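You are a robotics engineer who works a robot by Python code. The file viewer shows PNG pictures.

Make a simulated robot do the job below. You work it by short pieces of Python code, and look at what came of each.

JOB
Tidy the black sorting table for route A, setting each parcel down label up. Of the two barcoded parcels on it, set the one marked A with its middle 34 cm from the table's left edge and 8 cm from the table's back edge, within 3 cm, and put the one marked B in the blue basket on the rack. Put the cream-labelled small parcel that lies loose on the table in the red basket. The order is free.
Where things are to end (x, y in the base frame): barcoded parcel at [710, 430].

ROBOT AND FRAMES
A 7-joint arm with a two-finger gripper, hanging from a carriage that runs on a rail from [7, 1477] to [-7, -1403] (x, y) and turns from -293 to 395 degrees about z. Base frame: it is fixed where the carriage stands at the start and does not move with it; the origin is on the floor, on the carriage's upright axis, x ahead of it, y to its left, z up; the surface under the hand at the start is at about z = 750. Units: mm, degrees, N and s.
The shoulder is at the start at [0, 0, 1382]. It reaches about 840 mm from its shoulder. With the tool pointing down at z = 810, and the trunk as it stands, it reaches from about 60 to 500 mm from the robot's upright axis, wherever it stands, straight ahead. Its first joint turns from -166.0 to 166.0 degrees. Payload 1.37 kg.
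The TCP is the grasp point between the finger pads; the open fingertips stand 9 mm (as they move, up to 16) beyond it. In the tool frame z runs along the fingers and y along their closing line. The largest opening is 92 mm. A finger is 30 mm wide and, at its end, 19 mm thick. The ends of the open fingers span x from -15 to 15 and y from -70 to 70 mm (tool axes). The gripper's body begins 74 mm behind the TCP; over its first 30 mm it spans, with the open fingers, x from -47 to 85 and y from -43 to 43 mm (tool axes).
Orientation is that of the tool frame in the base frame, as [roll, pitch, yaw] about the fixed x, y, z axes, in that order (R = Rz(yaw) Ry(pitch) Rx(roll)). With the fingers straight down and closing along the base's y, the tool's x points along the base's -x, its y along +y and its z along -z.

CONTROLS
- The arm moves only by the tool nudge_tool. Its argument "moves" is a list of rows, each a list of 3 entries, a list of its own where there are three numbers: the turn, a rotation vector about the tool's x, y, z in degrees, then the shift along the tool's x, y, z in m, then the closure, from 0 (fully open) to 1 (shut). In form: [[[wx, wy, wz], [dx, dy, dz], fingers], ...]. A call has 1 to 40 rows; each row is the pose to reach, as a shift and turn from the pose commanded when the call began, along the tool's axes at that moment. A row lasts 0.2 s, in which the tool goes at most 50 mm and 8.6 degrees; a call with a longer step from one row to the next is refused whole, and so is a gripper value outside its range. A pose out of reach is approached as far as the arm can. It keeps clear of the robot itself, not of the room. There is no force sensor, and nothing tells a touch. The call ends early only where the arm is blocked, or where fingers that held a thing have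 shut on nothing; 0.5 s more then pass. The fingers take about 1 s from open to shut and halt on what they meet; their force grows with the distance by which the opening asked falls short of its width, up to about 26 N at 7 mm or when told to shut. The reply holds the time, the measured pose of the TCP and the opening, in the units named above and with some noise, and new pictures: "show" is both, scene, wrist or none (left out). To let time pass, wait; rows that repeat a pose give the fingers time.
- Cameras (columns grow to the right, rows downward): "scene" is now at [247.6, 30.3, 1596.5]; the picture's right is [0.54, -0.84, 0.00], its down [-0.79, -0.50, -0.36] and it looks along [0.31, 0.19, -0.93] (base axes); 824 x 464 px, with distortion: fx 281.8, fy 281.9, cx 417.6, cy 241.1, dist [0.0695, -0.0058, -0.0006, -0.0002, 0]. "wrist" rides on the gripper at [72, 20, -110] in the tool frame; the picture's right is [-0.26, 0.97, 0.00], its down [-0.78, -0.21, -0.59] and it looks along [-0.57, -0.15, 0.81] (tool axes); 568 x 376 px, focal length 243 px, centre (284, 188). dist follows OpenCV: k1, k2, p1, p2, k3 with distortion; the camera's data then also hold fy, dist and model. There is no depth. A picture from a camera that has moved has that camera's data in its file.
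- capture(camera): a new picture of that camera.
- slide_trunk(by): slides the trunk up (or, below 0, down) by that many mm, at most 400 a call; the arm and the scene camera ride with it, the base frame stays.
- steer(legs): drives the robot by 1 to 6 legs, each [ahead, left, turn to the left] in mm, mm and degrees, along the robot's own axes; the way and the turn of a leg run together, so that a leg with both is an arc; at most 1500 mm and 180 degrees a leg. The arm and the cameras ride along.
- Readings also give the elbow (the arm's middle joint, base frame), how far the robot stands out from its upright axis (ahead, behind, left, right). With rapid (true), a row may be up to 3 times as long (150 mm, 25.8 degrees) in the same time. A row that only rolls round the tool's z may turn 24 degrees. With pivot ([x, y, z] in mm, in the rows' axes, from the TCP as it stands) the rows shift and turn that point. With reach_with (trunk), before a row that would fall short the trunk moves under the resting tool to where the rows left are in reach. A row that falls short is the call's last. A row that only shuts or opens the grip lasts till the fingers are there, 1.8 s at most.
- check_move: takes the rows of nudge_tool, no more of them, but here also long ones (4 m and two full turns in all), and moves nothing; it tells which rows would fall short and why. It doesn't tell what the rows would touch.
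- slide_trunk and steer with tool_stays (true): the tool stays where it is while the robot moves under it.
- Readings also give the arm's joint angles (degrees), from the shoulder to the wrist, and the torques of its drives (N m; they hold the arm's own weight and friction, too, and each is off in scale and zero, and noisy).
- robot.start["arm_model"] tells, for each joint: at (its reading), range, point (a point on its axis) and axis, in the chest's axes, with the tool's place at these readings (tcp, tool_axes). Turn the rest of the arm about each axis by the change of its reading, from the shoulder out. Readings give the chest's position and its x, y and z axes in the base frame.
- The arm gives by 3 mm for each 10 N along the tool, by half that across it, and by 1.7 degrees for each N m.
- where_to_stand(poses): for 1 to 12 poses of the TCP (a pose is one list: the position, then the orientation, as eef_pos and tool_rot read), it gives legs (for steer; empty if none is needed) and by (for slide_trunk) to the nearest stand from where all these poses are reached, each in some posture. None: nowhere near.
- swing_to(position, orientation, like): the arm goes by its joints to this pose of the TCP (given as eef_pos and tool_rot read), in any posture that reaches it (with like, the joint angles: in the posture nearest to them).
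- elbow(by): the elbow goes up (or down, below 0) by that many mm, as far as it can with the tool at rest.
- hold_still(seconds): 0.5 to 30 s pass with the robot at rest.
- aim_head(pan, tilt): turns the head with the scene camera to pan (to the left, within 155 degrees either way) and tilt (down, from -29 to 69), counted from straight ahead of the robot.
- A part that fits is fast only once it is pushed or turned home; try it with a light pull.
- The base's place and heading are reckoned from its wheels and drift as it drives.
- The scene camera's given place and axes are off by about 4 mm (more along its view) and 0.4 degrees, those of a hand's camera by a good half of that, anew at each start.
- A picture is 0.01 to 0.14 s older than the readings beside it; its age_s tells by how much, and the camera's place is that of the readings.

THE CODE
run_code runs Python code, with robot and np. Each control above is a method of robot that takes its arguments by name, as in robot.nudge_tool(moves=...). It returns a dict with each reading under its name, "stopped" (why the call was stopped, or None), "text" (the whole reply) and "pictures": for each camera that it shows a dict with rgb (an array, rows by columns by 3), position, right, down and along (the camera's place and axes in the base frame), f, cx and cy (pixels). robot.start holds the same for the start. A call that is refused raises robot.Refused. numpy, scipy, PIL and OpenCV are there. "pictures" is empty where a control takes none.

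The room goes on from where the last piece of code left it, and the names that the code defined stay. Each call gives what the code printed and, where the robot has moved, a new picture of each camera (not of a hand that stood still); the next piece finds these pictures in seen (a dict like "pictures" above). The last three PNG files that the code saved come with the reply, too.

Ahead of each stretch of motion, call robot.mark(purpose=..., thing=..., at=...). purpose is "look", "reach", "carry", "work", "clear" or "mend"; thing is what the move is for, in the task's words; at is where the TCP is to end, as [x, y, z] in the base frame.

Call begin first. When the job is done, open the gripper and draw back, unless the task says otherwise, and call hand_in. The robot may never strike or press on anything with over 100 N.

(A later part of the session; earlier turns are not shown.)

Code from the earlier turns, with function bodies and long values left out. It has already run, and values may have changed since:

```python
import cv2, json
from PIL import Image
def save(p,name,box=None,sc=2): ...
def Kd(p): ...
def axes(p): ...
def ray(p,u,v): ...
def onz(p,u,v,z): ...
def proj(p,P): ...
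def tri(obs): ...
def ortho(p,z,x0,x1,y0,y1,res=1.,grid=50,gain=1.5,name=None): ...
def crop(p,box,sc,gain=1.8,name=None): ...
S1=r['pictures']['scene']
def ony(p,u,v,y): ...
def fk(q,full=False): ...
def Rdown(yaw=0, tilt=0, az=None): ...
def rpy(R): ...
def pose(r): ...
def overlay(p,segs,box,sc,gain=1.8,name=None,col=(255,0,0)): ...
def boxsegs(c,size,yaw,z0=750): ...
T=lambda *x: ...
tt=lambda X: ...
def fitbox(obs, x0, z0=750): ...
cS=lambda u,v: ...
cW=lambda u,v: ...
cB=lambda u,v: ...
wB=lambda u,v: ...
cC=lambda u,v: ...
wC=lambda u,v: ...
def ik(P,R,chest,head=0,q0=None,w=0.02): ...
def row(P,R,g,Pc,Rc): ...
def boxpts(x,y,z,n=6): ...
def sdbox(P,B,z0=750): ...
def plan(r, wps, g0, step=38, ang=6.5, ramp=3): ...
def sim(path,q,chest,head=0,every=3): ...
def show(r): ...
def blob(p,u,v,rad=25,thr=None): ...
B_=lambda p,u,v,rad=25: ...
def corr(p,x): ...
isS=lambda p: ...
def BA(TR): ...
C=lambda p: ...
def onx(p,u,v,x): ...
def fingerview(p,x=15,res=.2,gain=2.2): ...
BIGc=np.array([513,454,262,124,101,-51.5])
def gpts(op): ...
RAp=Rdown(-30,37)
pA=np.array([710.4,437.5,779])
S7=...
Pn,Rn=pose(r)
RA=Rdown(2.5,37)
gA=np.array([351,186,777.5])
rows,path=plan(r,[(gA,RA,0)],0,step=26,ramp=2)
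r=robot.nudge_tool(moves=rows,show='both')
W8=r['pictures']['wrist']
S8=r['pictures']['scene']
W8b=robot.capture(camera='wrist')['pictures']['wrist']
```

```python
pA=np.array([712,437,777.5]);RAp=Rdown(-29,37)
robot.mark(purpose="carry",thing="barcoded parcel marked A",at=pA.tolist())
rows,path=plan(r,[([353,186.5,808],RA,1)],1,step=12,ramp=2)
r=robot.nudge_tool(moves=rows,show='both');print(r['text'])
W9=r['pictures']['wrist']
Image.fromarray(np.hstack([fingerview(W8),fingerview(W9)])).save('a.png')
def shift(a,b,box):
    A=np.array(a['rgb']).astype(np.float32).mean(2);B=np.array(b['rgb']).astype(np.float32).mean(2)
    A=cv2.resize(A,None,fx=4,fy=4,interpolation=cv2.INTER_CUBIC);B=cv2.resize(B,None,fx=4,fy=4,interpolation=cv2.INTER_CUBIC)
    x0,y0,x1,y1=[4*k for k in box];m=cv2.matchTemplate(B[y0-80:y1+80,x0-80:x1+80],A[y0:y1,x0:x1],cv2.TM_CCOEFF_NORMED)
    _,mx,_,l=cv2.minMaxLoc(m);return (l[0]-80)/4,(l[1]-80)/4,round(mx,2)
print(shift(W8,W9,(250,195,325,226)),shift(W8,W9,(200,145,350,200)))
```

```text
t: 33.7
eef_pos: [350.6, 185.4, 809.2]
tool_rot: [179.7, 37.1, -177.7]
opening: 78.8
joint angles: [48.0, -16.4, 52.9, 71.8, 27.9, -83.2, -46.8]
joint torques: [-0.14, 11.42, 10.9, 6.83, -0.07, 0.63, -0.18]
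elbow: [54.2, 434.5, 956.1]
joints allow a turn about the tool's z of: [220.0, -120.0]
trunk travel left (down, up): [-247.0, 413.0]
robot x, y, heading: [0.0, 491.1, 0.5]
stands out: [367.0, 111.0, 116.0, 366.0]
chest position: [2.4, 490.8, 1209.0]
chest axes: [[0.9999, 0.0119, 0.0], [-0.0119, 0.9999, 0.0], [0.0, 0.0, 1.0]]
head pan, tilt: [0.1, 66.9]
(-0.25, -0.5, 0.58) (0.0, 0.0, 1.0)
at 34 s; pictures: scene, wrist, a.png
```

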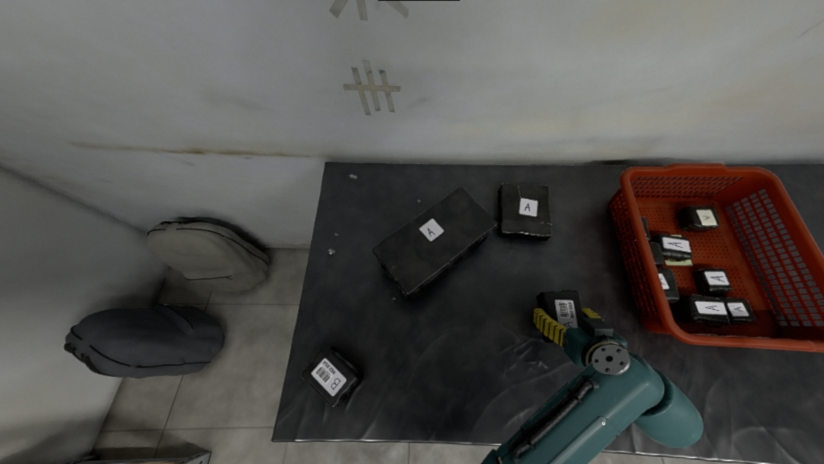

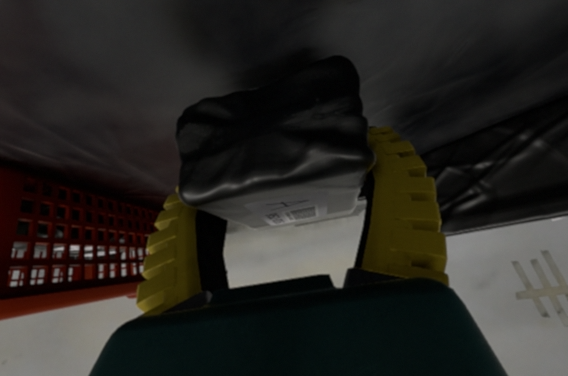

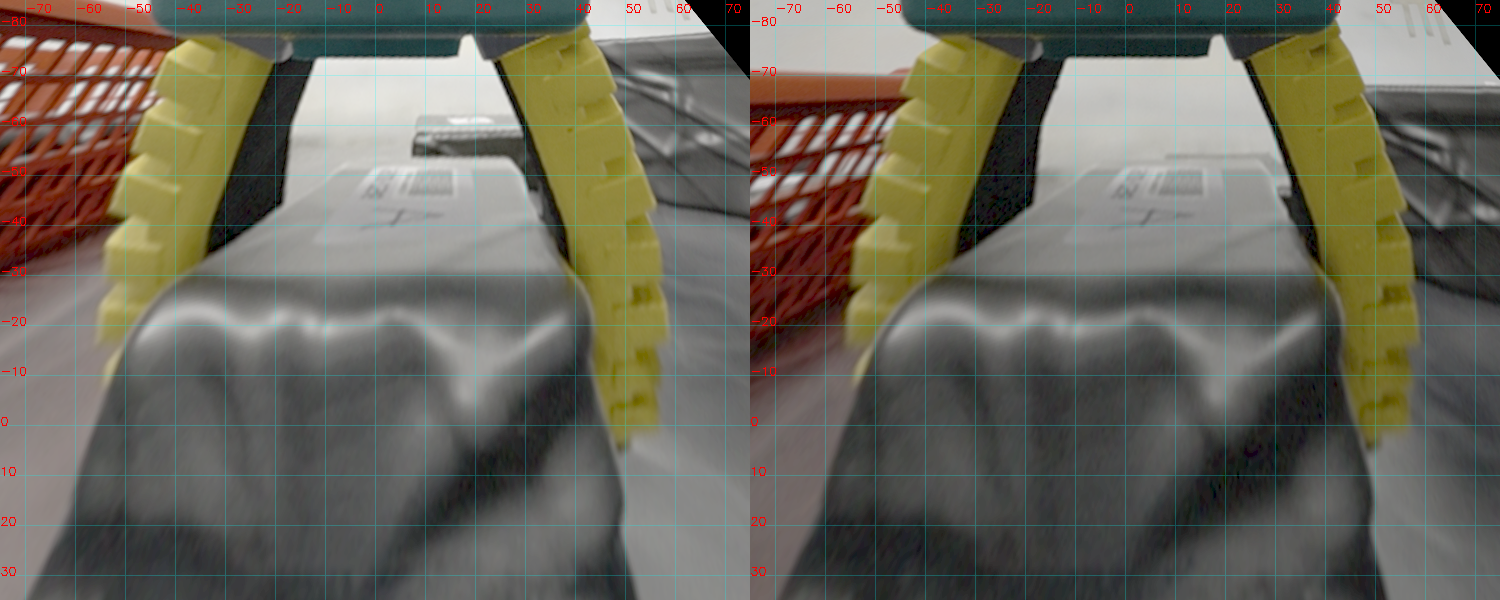

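```python
pA=np.array([710,440,777.5]);RAp=Rdown(-29,37)
print('clear',sdbox(RAp.apply(gpts(98))+pA,BIGc).min())
robot.mark(purpose="carry",thing="barcoded parcel marked A",at=pA.tolist())
rows,path=plan(r,[([372,198,875],Rdown(1,37),1),([460,262,935],Rdown(-8,37),1),([600,366,962],Rdown(-21,37),1),(pA+[0,0,195],RAp,1)],1,step=34)
Pn,Rn=pose(r)
ck=robot.check_move(moves=rows+[row(pA+[0,0,155],RAp,1,Pn,Rn)])['text'];print(len(rows),ck)
q=sim(path,r['joint angles'],r['chest position'],.6)
if ck.startswith('every'):
    r=robot.nudge_tool(moves=rows,show='both');show(r);W10=r['pictures']['wrist'];S10=r['pictures']['scene']
    print(shift(W8,W10,(200,145,350,200)))
    crop(W10,(0,0,568,376),2,2,'a.png')
```

```text
clear 13.684435705394817
17 every row is in reach
0 [352.5 186.2 820.3] [ 47.7 -16.3  54.   72.4  27.5 -84.7 -45.8] 0.0 j3 [ -27.3  522.8 1059.4] elb [ 56.5 432.6 957.5]
3 [390.1 210.4 895.9] [ 39.7 -15.6  60.6  76.   21.9 -90.4 -32.3] 0.0 j3 [ -30.1  517.2 1058.8] elb [ 74.7 432.  973.5]
6 [464.4 265.2 936.4] [ 23.8  -9.6  61.5  72.5   8.8 -88.3 -12.1] 0.0 j3 [ -21.6  501.  1055.3] elb [111.1 444.3 986.7]
9 [544.1 325.1 954.2] [  9.9   3.9  56.5  61.   -4.1 -84.6   5.9] 0.0 j3 [  12.8  489.1 1053.5] elb [ 163.7  464.5 1006.9]
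12 [625.8 384.  965.1] [  0.1  25.   44.6  43.8 -14.2 -79.1  21.9] 0.0 j3 [  68.2  491.3 1067.7] elb [ 226.5  492.8 1046.2]
15 [700.6 433.9 971.9] [ -5.6  55.2  21.3  22.5 -21.5 -68.6  37.1] 0.0 j3 [ 129.6  504.7 1119.9] elb [ 288.4  522.1 1117.5]
16 [710.  440.  972.5] [ -6.2  61.5  15.4  18.8 -22.7 -66.   39.6] 0.0 j3 [ 138.5  507.  1134.7] elb [ 297.1  526.  1133.4]
{'stopped': None, 't': 37.8, 'eef_pos': [711.0, 443.0, 973.2], 'tool_rot': [179.8, 37.4, 150.8], 'opening': 78.8, 'joint angles': [-6.4, 60.6, 17.2, 17.9, -22.9, -65.8, 40.0], 'elbow': [294.7, 528.3, 1132.5], 'chest position': [2.4, 490.8, 1209.0], 'robot x, y, heading': [0.0, 491.1, 0.5]}
(-0.5, 0.0, 0.96)
at 38 s; pictures: scene, wrist, a.png
```

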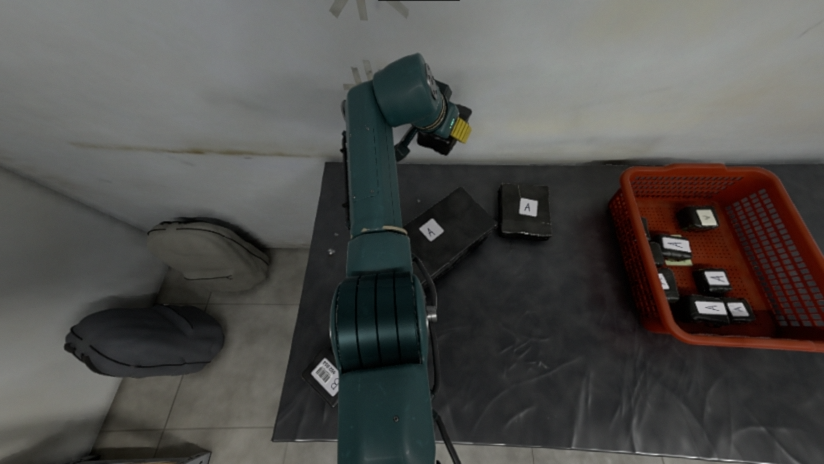

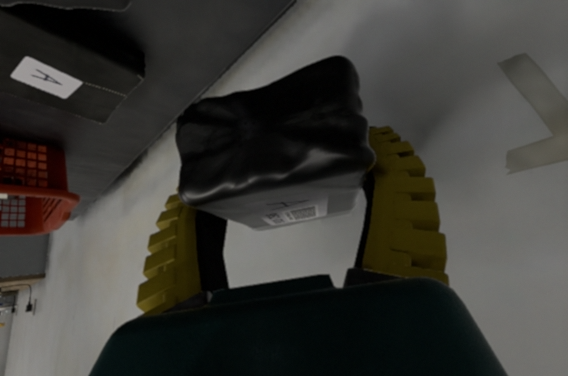

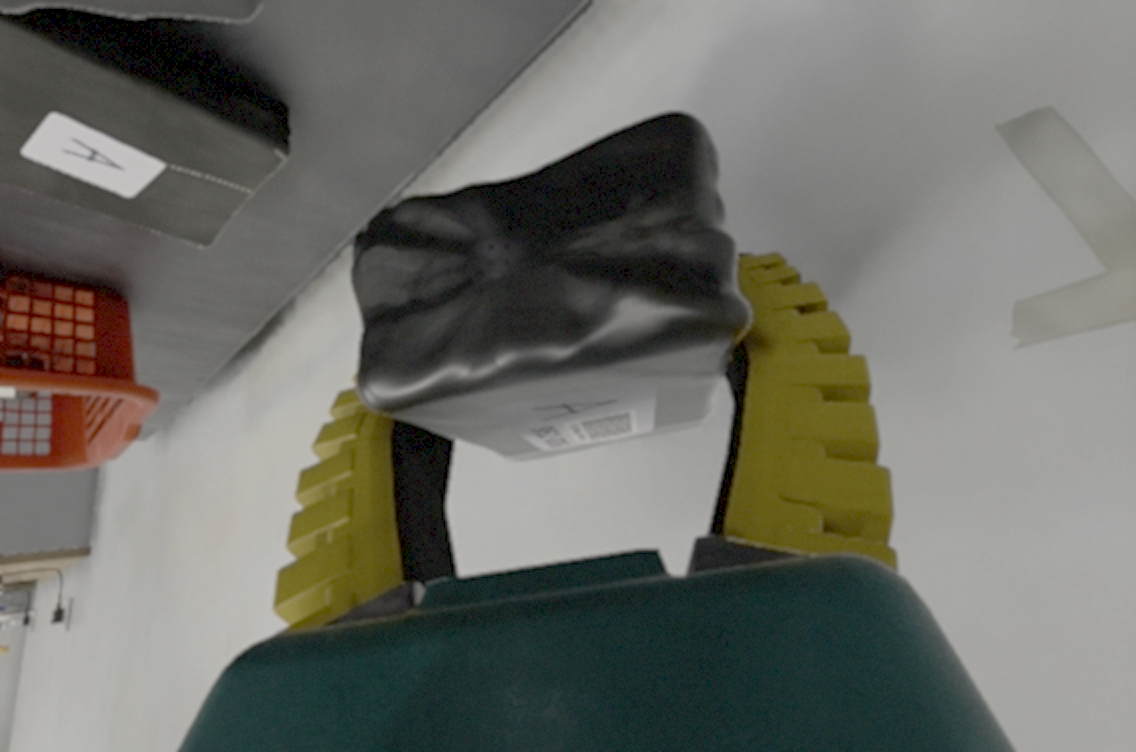

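```python
print([onz(C(W10),u/2,v/2,748) for u,v in[(592,0),(400,195),(300,292)]])
r=robot.slide_trunk(by=-162);print(r['text'])
```

```text
[array([792.6, 438.3, 748. ]), array([793.9, 239.7, 748. ]), array([791.7,  53.8, 748. ])]
t: 40.9
eef_pos: [709.4, 442.4, 812.3]
tool_rot: [179.7, 37.4, 150.9]
opening: 78.8
joint angles: [-6.4, 60.7, 16.3, 18.4, -23.0, -65.6, 40.1]
joint torques: [0.3, 23.05, 13.37, 7.85, -1.43, 0.77, -0.15]
elbow: [295.1, 525.8, 972.3]
trunk travel left (down, up): [-85.0, 575.0]
robot x, y, heading: [0.0, 491.1, 0.5]
stands out: [750.0, 94.0, 114.0, 112.0]
chest position: [2.0, 490.6, 1052.0]
chest axes: [[0.9999, 0.0119, 0.0], [-0.0119, 0.9999, 0.0], [0.0, 0.0, 1.0]]
head pan, tilt: [0.1, 66.9]
at 41 s; pictures: scene, wrist
```

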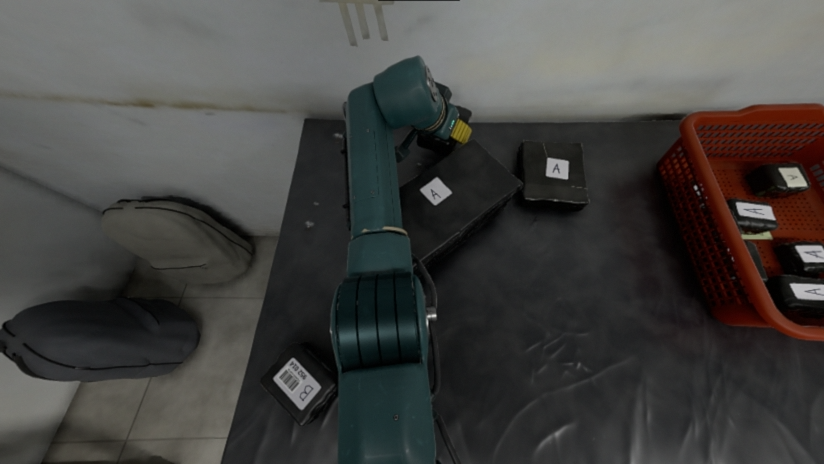

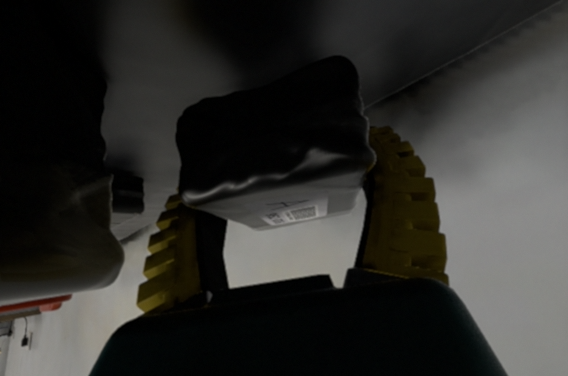

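```python
pA=np.array([711,437,776.]);RAp=Rdown(-29,37)
robot.mark(purpose="carry",thing="barcoded parcel marked A",at=pA.tolist())
rows,path=plan(r,[(pA,RAp,1)],1,step=11,ramp=2)
ck=robot.check_move(moves=rows)['text'];print(len(rows),ck)
if ck.startswith('every'):
    r=robot.nudge_tool(moves=rows,show='both');print(r['text']);W11=r['pictures']['wrist']
    print(shift(W10,W11,(200,145,350,200)));crop(W11,(0,0,568,376),2,2.5,'a.png')
```

```text
5 every row is in reach
t: 42.2
eef_pos: [711.7, 437.9, 778.4]
tool_rot: [-179.6, 36.8, 151.0]
opening: 78.5
joint angles: [-5.9, 63.0, 10.3, 16.2, -23.9, -60.5, 42.0]
joint torques: [0.03, 21.07, 11.27, 6.62, -1.03, 0.69, -0.15]
elbow: [298.6, 525.9, 970.1]
joints allow a turn about the tool's z of: [130.0, -210.0]
trunk travel left (down, up): [-89.0, 571.0]
robot x, y, heading: [0.0, 491.1, 0.5]
stands out: [751.0, 94.0, 110.0, 117.0]
chest position: [2.3, 490.6, 1052.1]
chest axes: [[0.9999, 0.0118, 0.0003], [-0.0118, 0.9999, 0.0], [-0.0003, 0.0, 1.0]]
head pan, tilt: [0.1, 66.9]
(0.25, 0.25, 0.92)
at 42 s; pictures: scene, wrist, a.png
```

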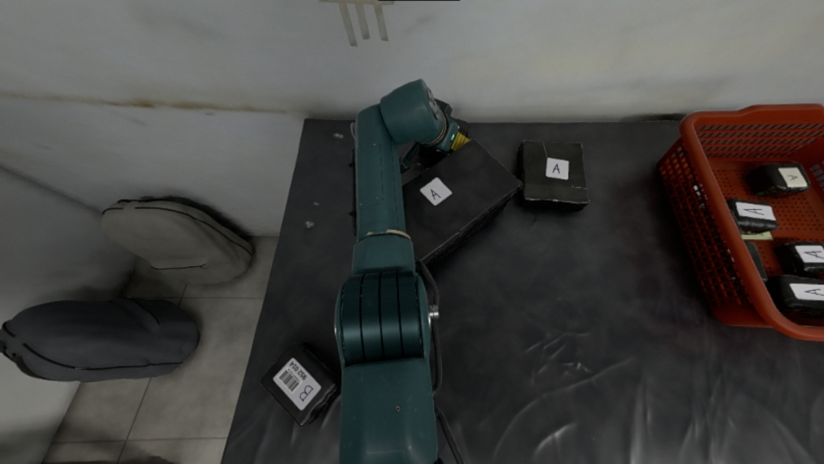

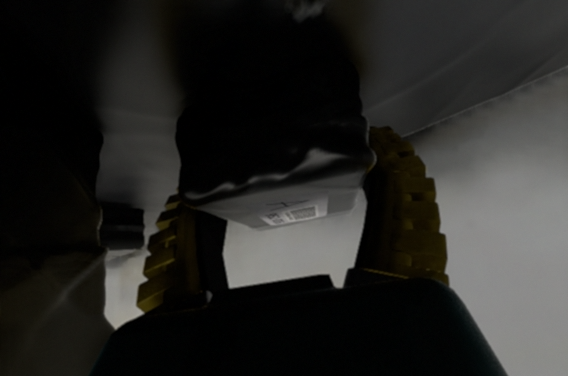

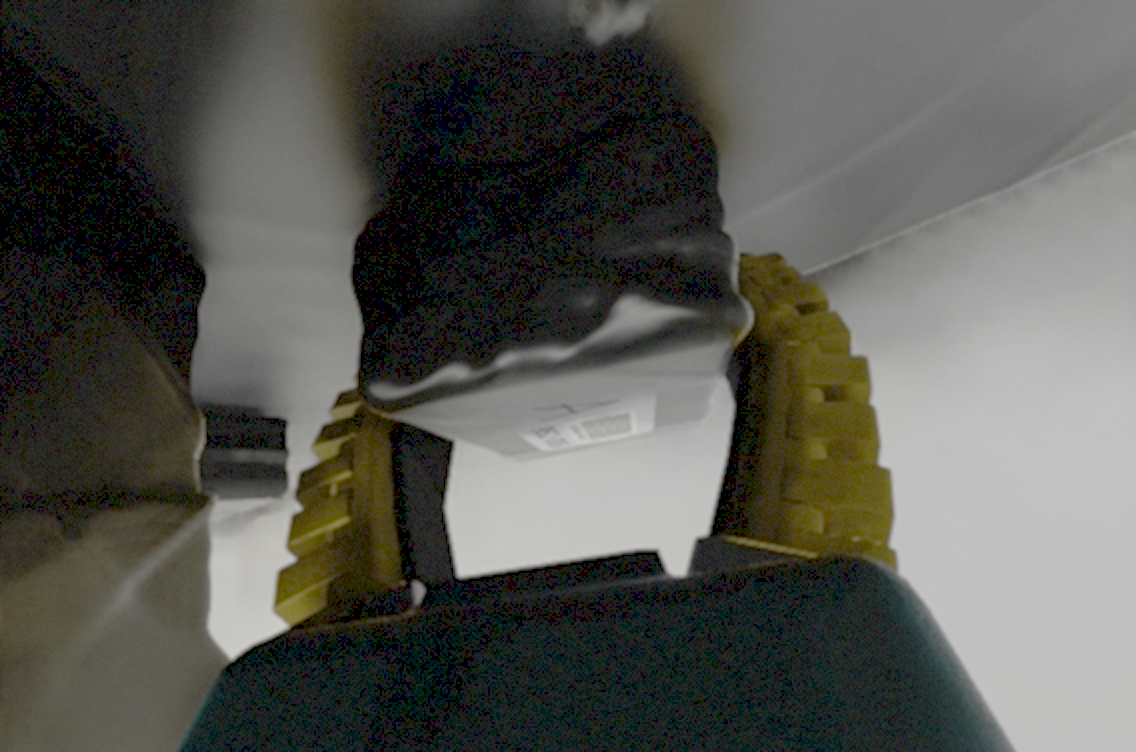

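```python
robot.mark(purpose="clear",thing="barcoded parcel marked A",at=[711,437,1030])
r=robot.nudge_tool(moves=[[[0,0,0],[0,0,0],0.0]],show='wrist');show(r);W12=r['pictures']['wrist']
if r['opening']>86:
    r=robot.slide_trunk(by=250);show(r)
    S13=robot.capture(camera='scene')['pictures']['scene']
    ortho(C(S13),795,450,850,150,850,.5,50,2,'a.png')
```

```text
{'stopped': None, 't': 42.9, 'eef_pos': [712.3, 438.0, 774.8], 'tool_rot': [-179.6, 36.8, 151.1], 'opening': 91.4, 'joint angles': [-5.9, 62.9, 10.1, 16.2, -24.0, -60.3, 42.2], 'elbow': [297.5, 526.2, 966.0], 'chest position': [2.2, 490.6, 1052.0], 'robot x, y, heading': [0.0, 491.1, 0.5]}
{'stopped': None, 't': 46.7, 'eef_pos': [711.4, 437.6, 1024.8], 'tool_rot': [-179.6, 36.8, 151.1], 'opening': 91.4, 'joint angles': [-5.9, 62.9, 11.4, 14.3, -24.1, -59.7, 42.4], 'elbow': [298.8, 522.2, 1221.0], 'chest position': [2.0, 489.7, 1299.3], 'robot x, y, heading': [0.0, 491.1, 0.5]}
at 47 s; pictures: scene, wrist, a.png
```

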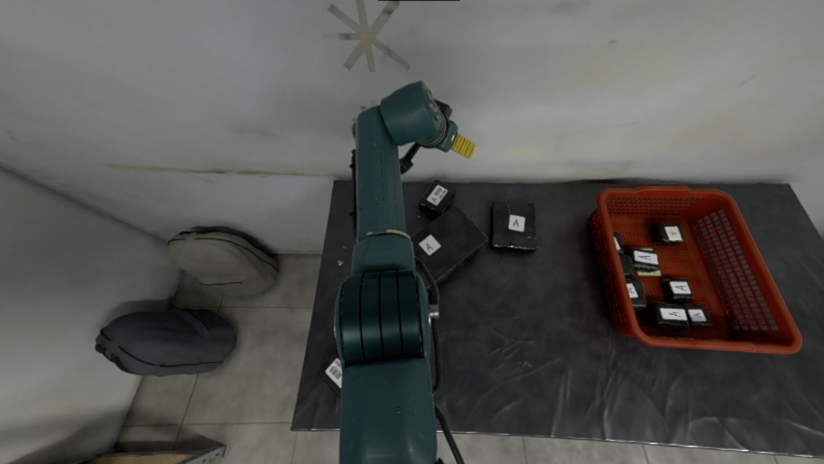

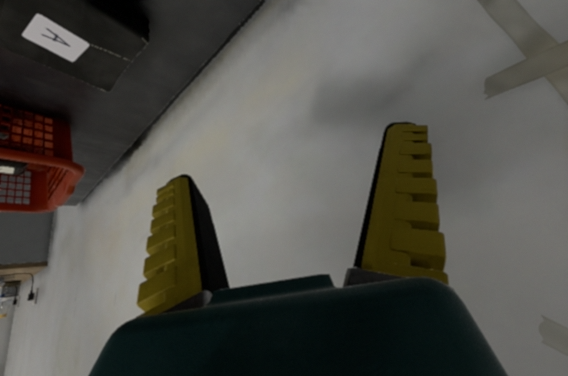

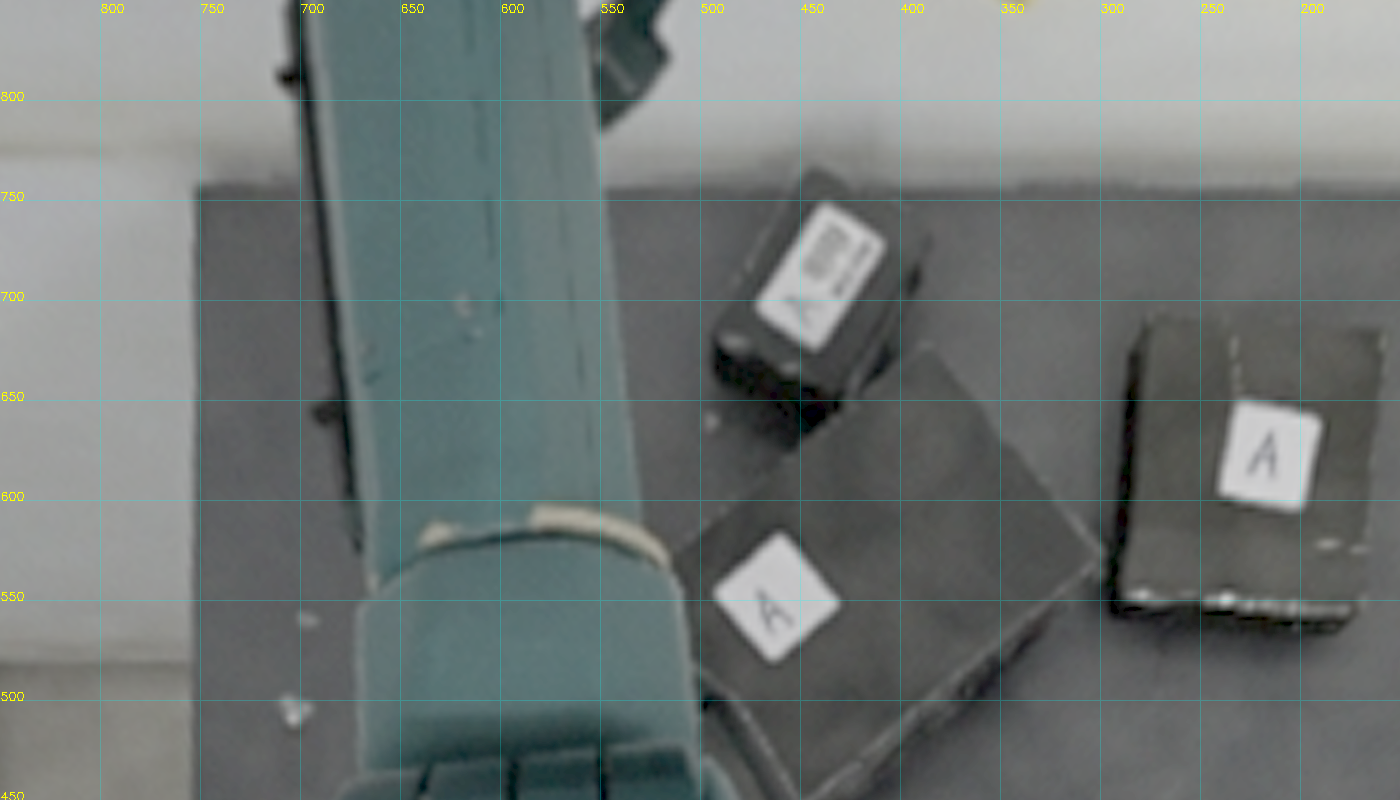

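```python
robot.mark(purpose="look",thing="blue basket on the rack",at=r['eef_pos'])
r=robot.aim_head(pan=115,tilt=42);show(r)
S14=r['pictures']['scene'];print(S14['position'])
crop(S14,(0,0,824,464),2,1.3,'a.png');crop(S14,(330,10,550,230),5,1.4,'b.png');
```

```text
{'stopped': None, 't': 49.0, 'eef_pos': [711.4, 437.7, 1025.3], 'tool_rot': [-179.6, 36.8, 151.1], 'opening': 91.4, 'joint angles': [-5.9, 62.9, 11.4, 14.3, -24.1, -59.7, 42.4], 'elbow': [298.8, 522.2, 1221.0], 'chest position': [1.9, 489.7, 1299.3], 'robot x, y, heading': [0.0, 491.1, 0.5]}
[ 166.2  568.9 1547. ]
at 49 s; pictures: scene, wrist, a.png, b.png
```

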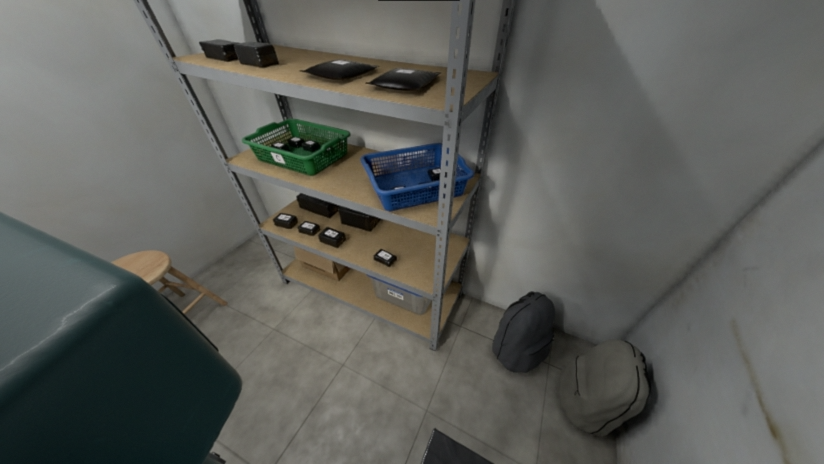

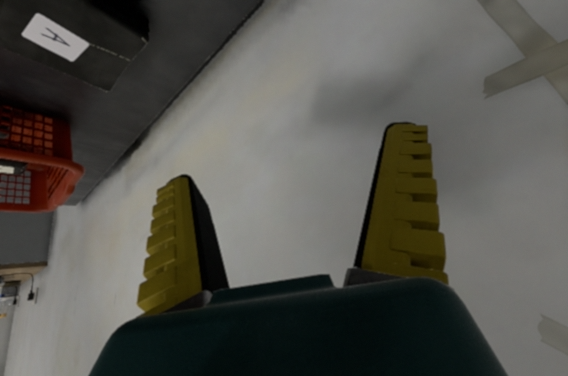

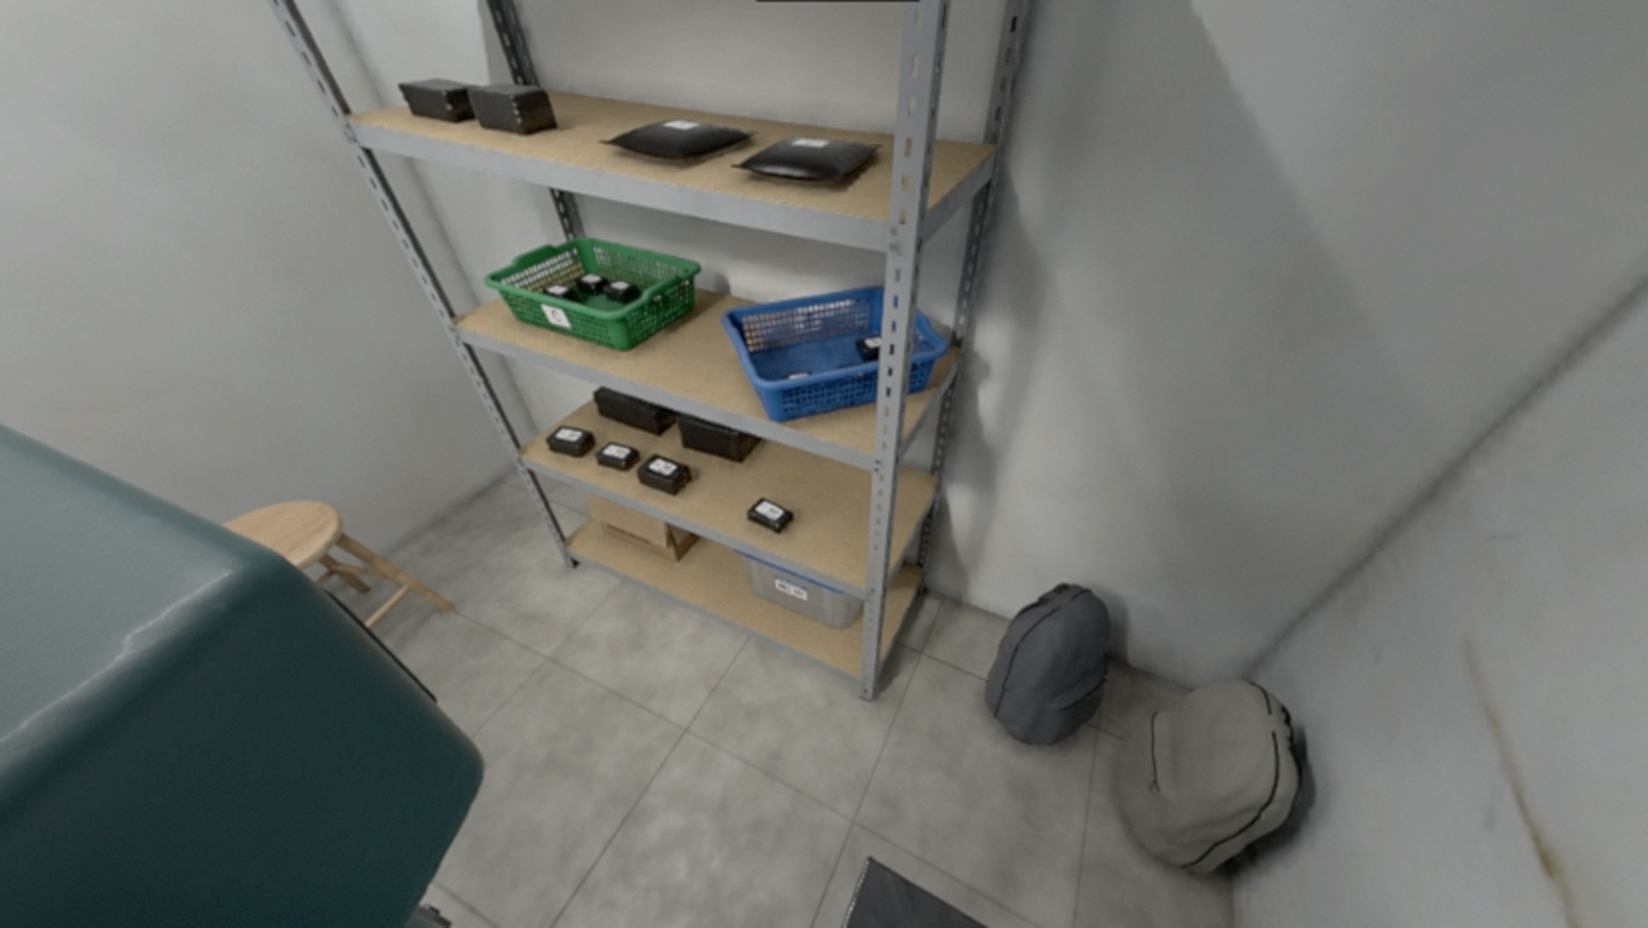

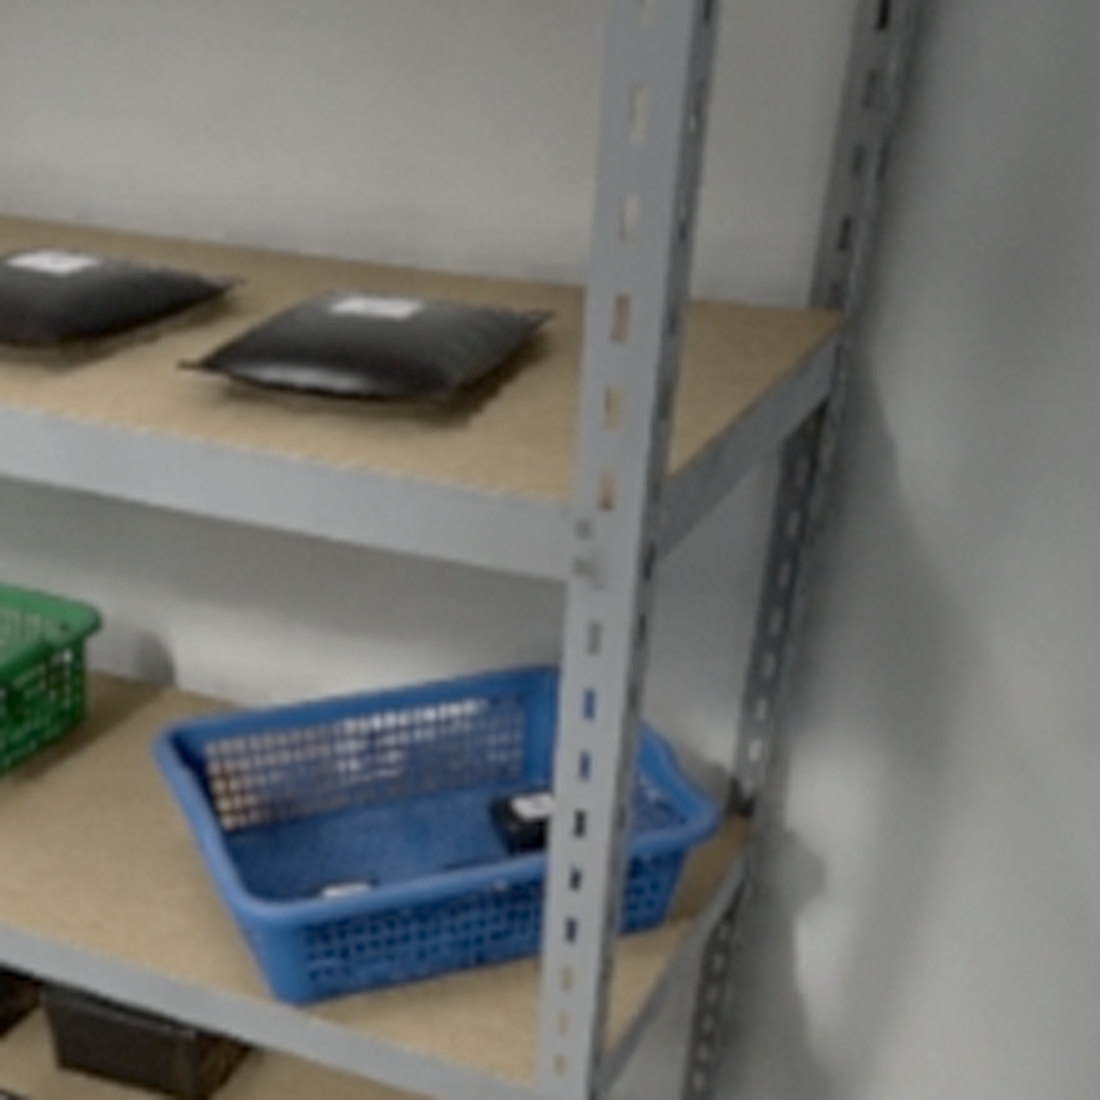

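```python
p=C(S14);p1=C(S1)
k=lambda u,v:(330+u/5-.4,10+v/5-.4);k1=lambda u,v:(340+u/5-.4,20+v/5-.4)
print('feet',onz(p,435,349.5,0),onz(p,286,284,0),onz(p,462,297,0),'table FL',onz(p,434.5,428,747))
print('post/shelf4 top',tri([(p,*k(575,505)),(p1,*k1(595,258))]),'bot',tri([(p,*k(565,580)),(p1,*k1(588,315))]))
print('shelf3',tri([(p,*k(535,1085)),(p1,*k1(553,725))]))
print('sh4 back',tri([(p,*k(845,315)),(p1,*k1(745,127))]))
for y in(1335,):
    print([ony(p,*k(u,v),y) for u,v in[(575,505),(565,580),(0,470),(535,1085),(0,928),(635,600)]])
print('rimL',tri([(p,*k(155,742)),(p1,*k1(220,490))]),'rimR',tri([(p,*k(718,815)),(p1,*k1(665,523))]),'rimN',tri([(p,*k(275,912)),(p1,*k1(350,598))]),'botN',tri([(p,*k(295,1005)),(p1,*k1(358,682))]))
for z in (880,890): 
    b=onz(p,*k(295,1005),z);print(b,ony(p,*k(275,912),b[1]-15))
a=ortho(p,990,-600,0,1280,1800,.8,50,1.5);b=ortho(p,892,-600,0,1280,1800,.8,50,1.5)
Image.fromarray(np.hstack([a,b])).save('a.png')
print('parcels',[onz(p1,*k1(u,v),925) for u,v in[(395,605),(488,585),(560,570),(513,532)]],[onz(p,*k(u,v),925) for u,v in[(345,890),(535,805)]])
```

```text
feet [ -75.4 1315.3    0. ] [-1187.7  1308.9     0. ] [ -54.6 1728.3   -0. ] table FL [117.1 774.9 747. ]
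post/shelf4 top (array([-109.9, 1316.2, 1292.6]), [array([-0.1, -0.1]), array([0. , 0.1])]) bot (array([-109.1, 1307.1, 1256.7]), [array([0. , 0.1]), array([-0. , -0.1])])
shelf3 (array([-106.8, 1309.2,  898. ]), [array([0.4, 0.4]), array([-0.3, -0.3])])
sh4 back (array([ -75.5, 1749.8, 1295.2]), [array([-0. ,  0.3]), array([ 0. , -0.3])])
[array([-116.7, 1335. , 1285.9]), array([-119.7, 1335. , 1245.9]), array([-514.9, 1335. , 1248.3]), array([-118.3, 1335. ,  876.5]), array([-616.4, 1335. ,  871.7]), array([ -77.2, 1335. , 1241.7])]
rimL (array([-536.1, 1479.9,  996.2]), [array([-0.1, -0.2]), array([0.1, 0.1])]) rimR (array([ -66.4, 1567.8,  996.4]), [array([0.1, 0.1]), array([-0.1, -0.1])]) rimN (array([-315.2, 1302.3,  993. ]), [array([-0.3, -0.4]), array([0.2, 0.2])]) botN (array([-316.5, 1321.5,  896.3]), [array([-0.1, -0.1]), array([0., 0.])])
[-328.2 1340.1  880. ] [-329.3 1325.1  974.6]
[-320.8 1328.5  890. ] [-321.7 1313.5  983.4]
parcels [array([-318.9, 1438.4,  925. ]), array([-239.5, 1517.2,  925. ]), array([-175.4, 1578.8,  925. ]), array([-252.3, 1653.7,  925. ])] [array([-337.4, 1444.8,  925. ]), array([-251.5, 1644.9,  925. ])]
at 49 s; pictures: a.png
```

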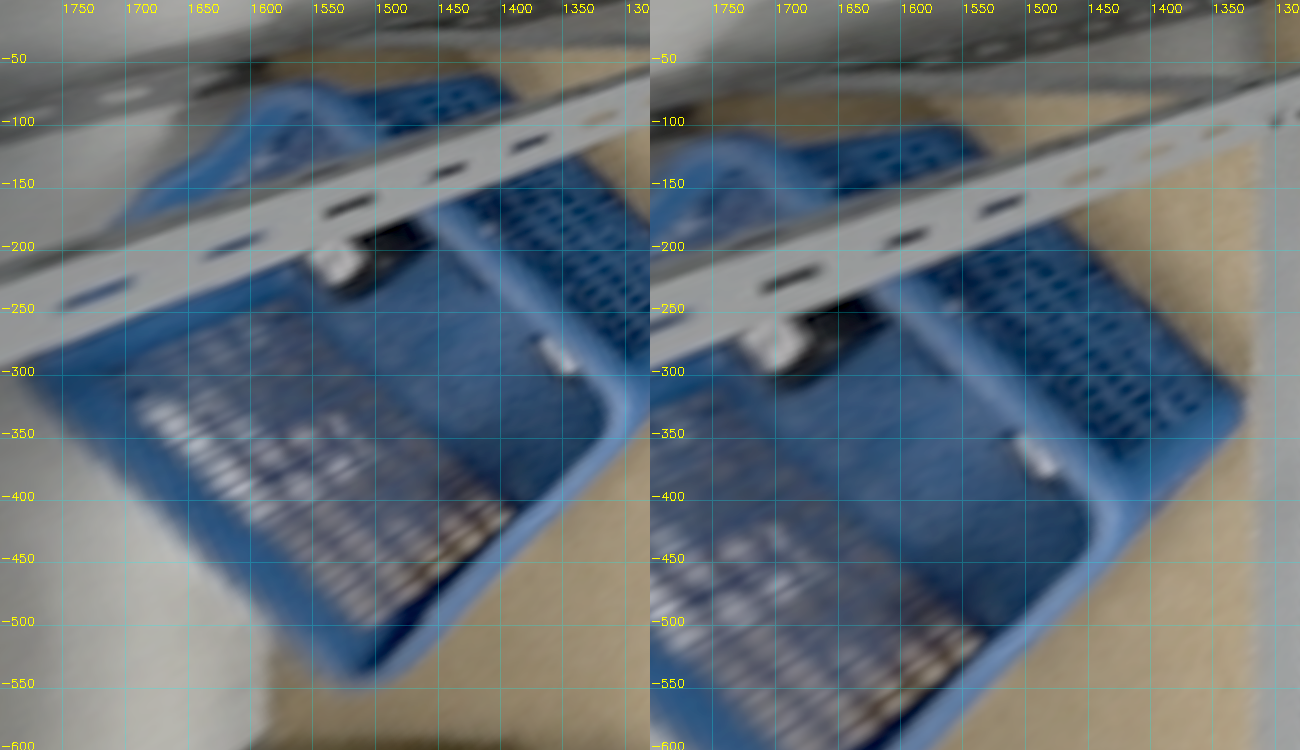

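```python
RB=Rdown(52,38);gB=np.array([229,664,791.]);preB=gB+[-8,-10,75]
rows,path=plan(r,[([480,560,985],Rdown(10,37),0),([290,640,925],Rdown(44,38),0),(preB,RB,0)],0)
ck=robot.check_move(moves=rows+[row(gB,RB,0,*pose(r))])['text'];print(len(rows),ck)
q=sim(path+[(gB,RB,0)],r['joint angles'],r['chest position'],.6)
a=ortho(C(S7),808,160,310,590,740,.3,20,2.2);b=ortho(C(S8),808,160,310,590,740,.3,20,2.2)
Image.fromarray(np.hstack([a,b])).save('c.png')
```

```text
18 every row is in reach
0 [ 701.1  443.7 1024.3] [ -6.5  55.1  18.9  18.8 -22.6 -63.1  39.4] 0.0 j3 [ 128.7  505.5 1210. ] elb [ 287.   525.4 1200.7]
3 [ 618.5  490.2 1012.9] [-10.1  18.4  44.5  46.8 -15.  -76.   23.6] 0.0 j3 [  50.2  498.8 1151.4] elb [ 202.3  527.7 1111.6]
6 [524.4 538.7 994.8] [-14.6  -8.4  55.3  70.2  -7.9 -81.   11.6] 0.0 j3 [ -20.   483.7 1145.1] elb [ 113.   520.  1064.2]
9 [429.4 584.  973.1] [-20.2 -30.2  58.1  90.3  -0.9 -81.    1.4] 0.0 j3 [ -71.4  461.8 1164.6] elb [  25.7  498.8 1043.2]
12 [334.7 625.6 944.6] [-28.  -47.9  54.8 106.1   5.4 -75.5  -8. ] 0.0 j3 [ -99.6  434.3 1194.8] elb [ -52.6  460.  1044.2]
15 [245.9 650.1 891.4] [-40.7 -60.5  46.  113.4   5.7 -61.2  -9.2] 0.0 j3 [-100.   400.1 1222.6] elb [-103.9  396.7 1062.9]
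18 [229. 664. 791.] [-46.8 -53.3  36.1  99.1   4.1 -44.   -6.5] 0.0 j3 [ -82.7  397.6 1206.2] elb [ -91.2  388.4 1046.9]
at 49 s; pictures: scene, wrist, c.png
```

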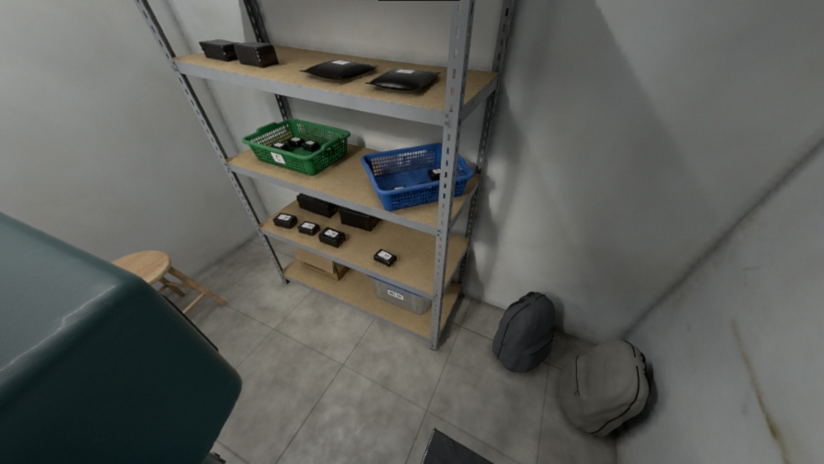

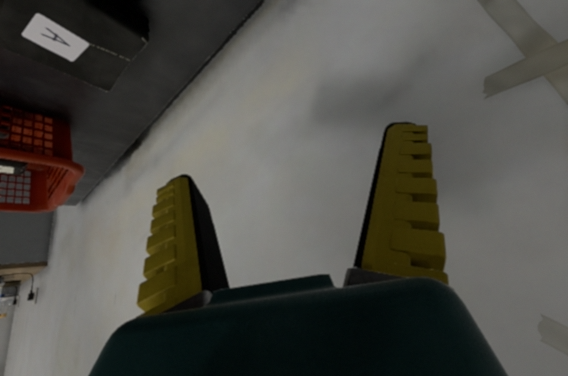

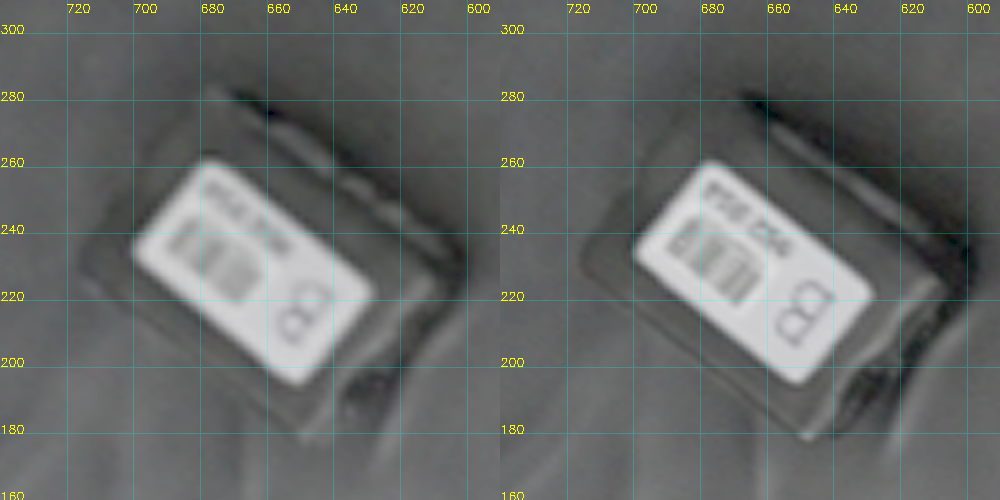

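```python
gB=np.array([229,662,791.]);preB=gB+[-12,-15,72]
rows,path=plan(r,[([480,560,985],Rdown(10,37),0),([290,636,925],Rdown(44,38),0),(preB,RB,0)],0)
robot.mark(purpose="reach",thing="barcoded parcel marked B",at=gB.tolist())
r=robot.nudge_tool(moves=rows,show='both');show(r);W15=r['pictures']['wrist']
a=ortho(C(W15),809,160,310,590,740,.3,20,2.2);b=ortho(C(S8),809,160,310,590,740,.3,20,2.2)
Image.fromarray(np.hstack([a,b])).save('c.png')
```

```text
{'stopped': None, 't': 53.0, 'eef_pos': [215.8, 647.7, 865.3], 'tool_rot': [-180.0, 38.2, -127.8], 'opening': 91.4, 'joint angles': [-45.7, -67.7, 46.6, 110.6, 4.6, -51.6, -7.4], 'elbow': [-111.1, 368.8, 1079.9], 'chest position': [1.9, 489.7, 1299.3], 'robot x, y, heading': [0.0, 491.1, 0.5]}
at 53 s; pictures: scene, wrist, c.png
```

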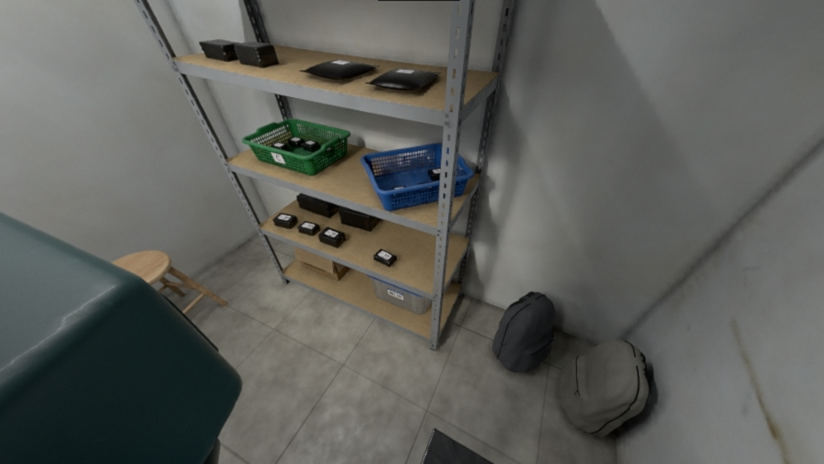

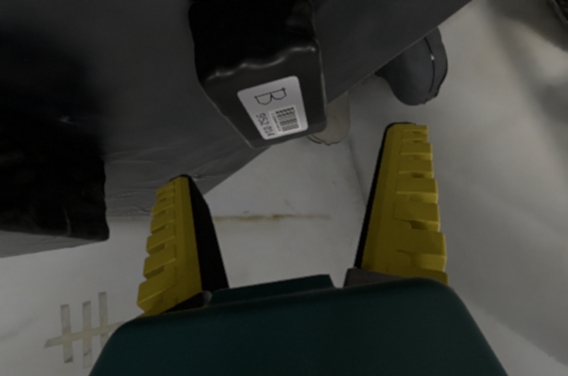

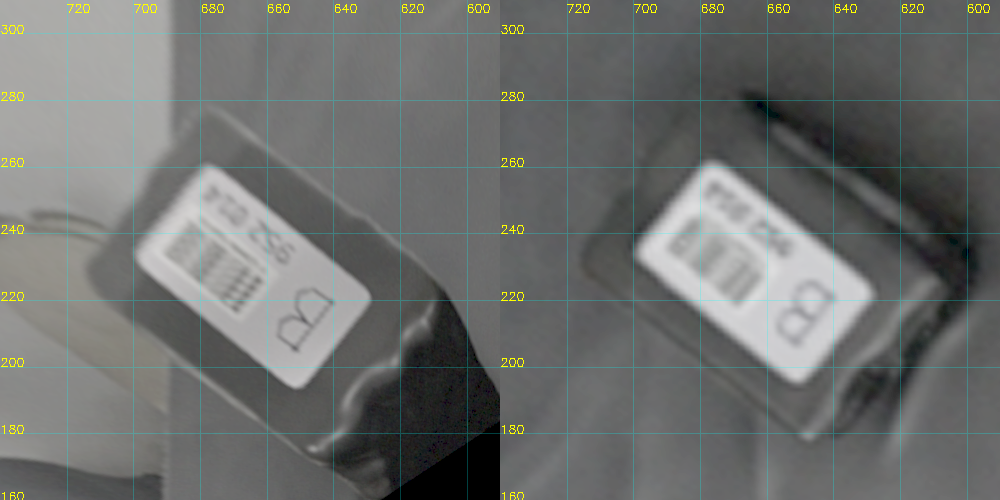

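```python
gB=np.array([228,663,788.]);RB=Rdown(52,38)
robot.mark(purpose="reach",thing="barcoded parcel marked B",at=gB.tolist())
rows,path=plan(r,[(gB,RB,0)],0,step=24,ramp=2)
rows.append([rows[-1][0],rows[-1][1],1.0])
r=robot.nudge_tool(moves=rows,show='both');print(r['text'])
W16=r['pictures']['wrist'];rB=r
Image.fromarray(fingerview(W16)).save('a.png')
```

```text
t: 56.2
eef_pos: [227.6, 660.9, 786.3]
tool_rot: [-179.9, 38.1, -128.2]
opening: 71.9
joint angles: [-46.8, -56.2, 40.4, 95.3, 3.9, -41.6, -6.3]
joint torques: [0.25, 0.89, 5.83, 7.21, -0.83, 0.93, -0.21]
elbow: [-91.5, 386.7, 1053.4]
joints allow a turn about the tool's z of: [180.0, -160.0]
trunk travel left (down, up): [-338.0, 322.0]
robot x, y, heading: [0.0, 491.1, 0.5]
stands out: [299.0, 170.0, 215.0, 177.0]
chest position: [1.9, 489.7, 1299.3]
chest axes: [[0.9999, 0.0119, 0.0], [-0.0119, 0.9999, 0.0], [0.0, 0.0, 1.0]]
head pan, tilt: [114.9, 42.0]
at 56 s; pictures: scene, wrist, a.png
```

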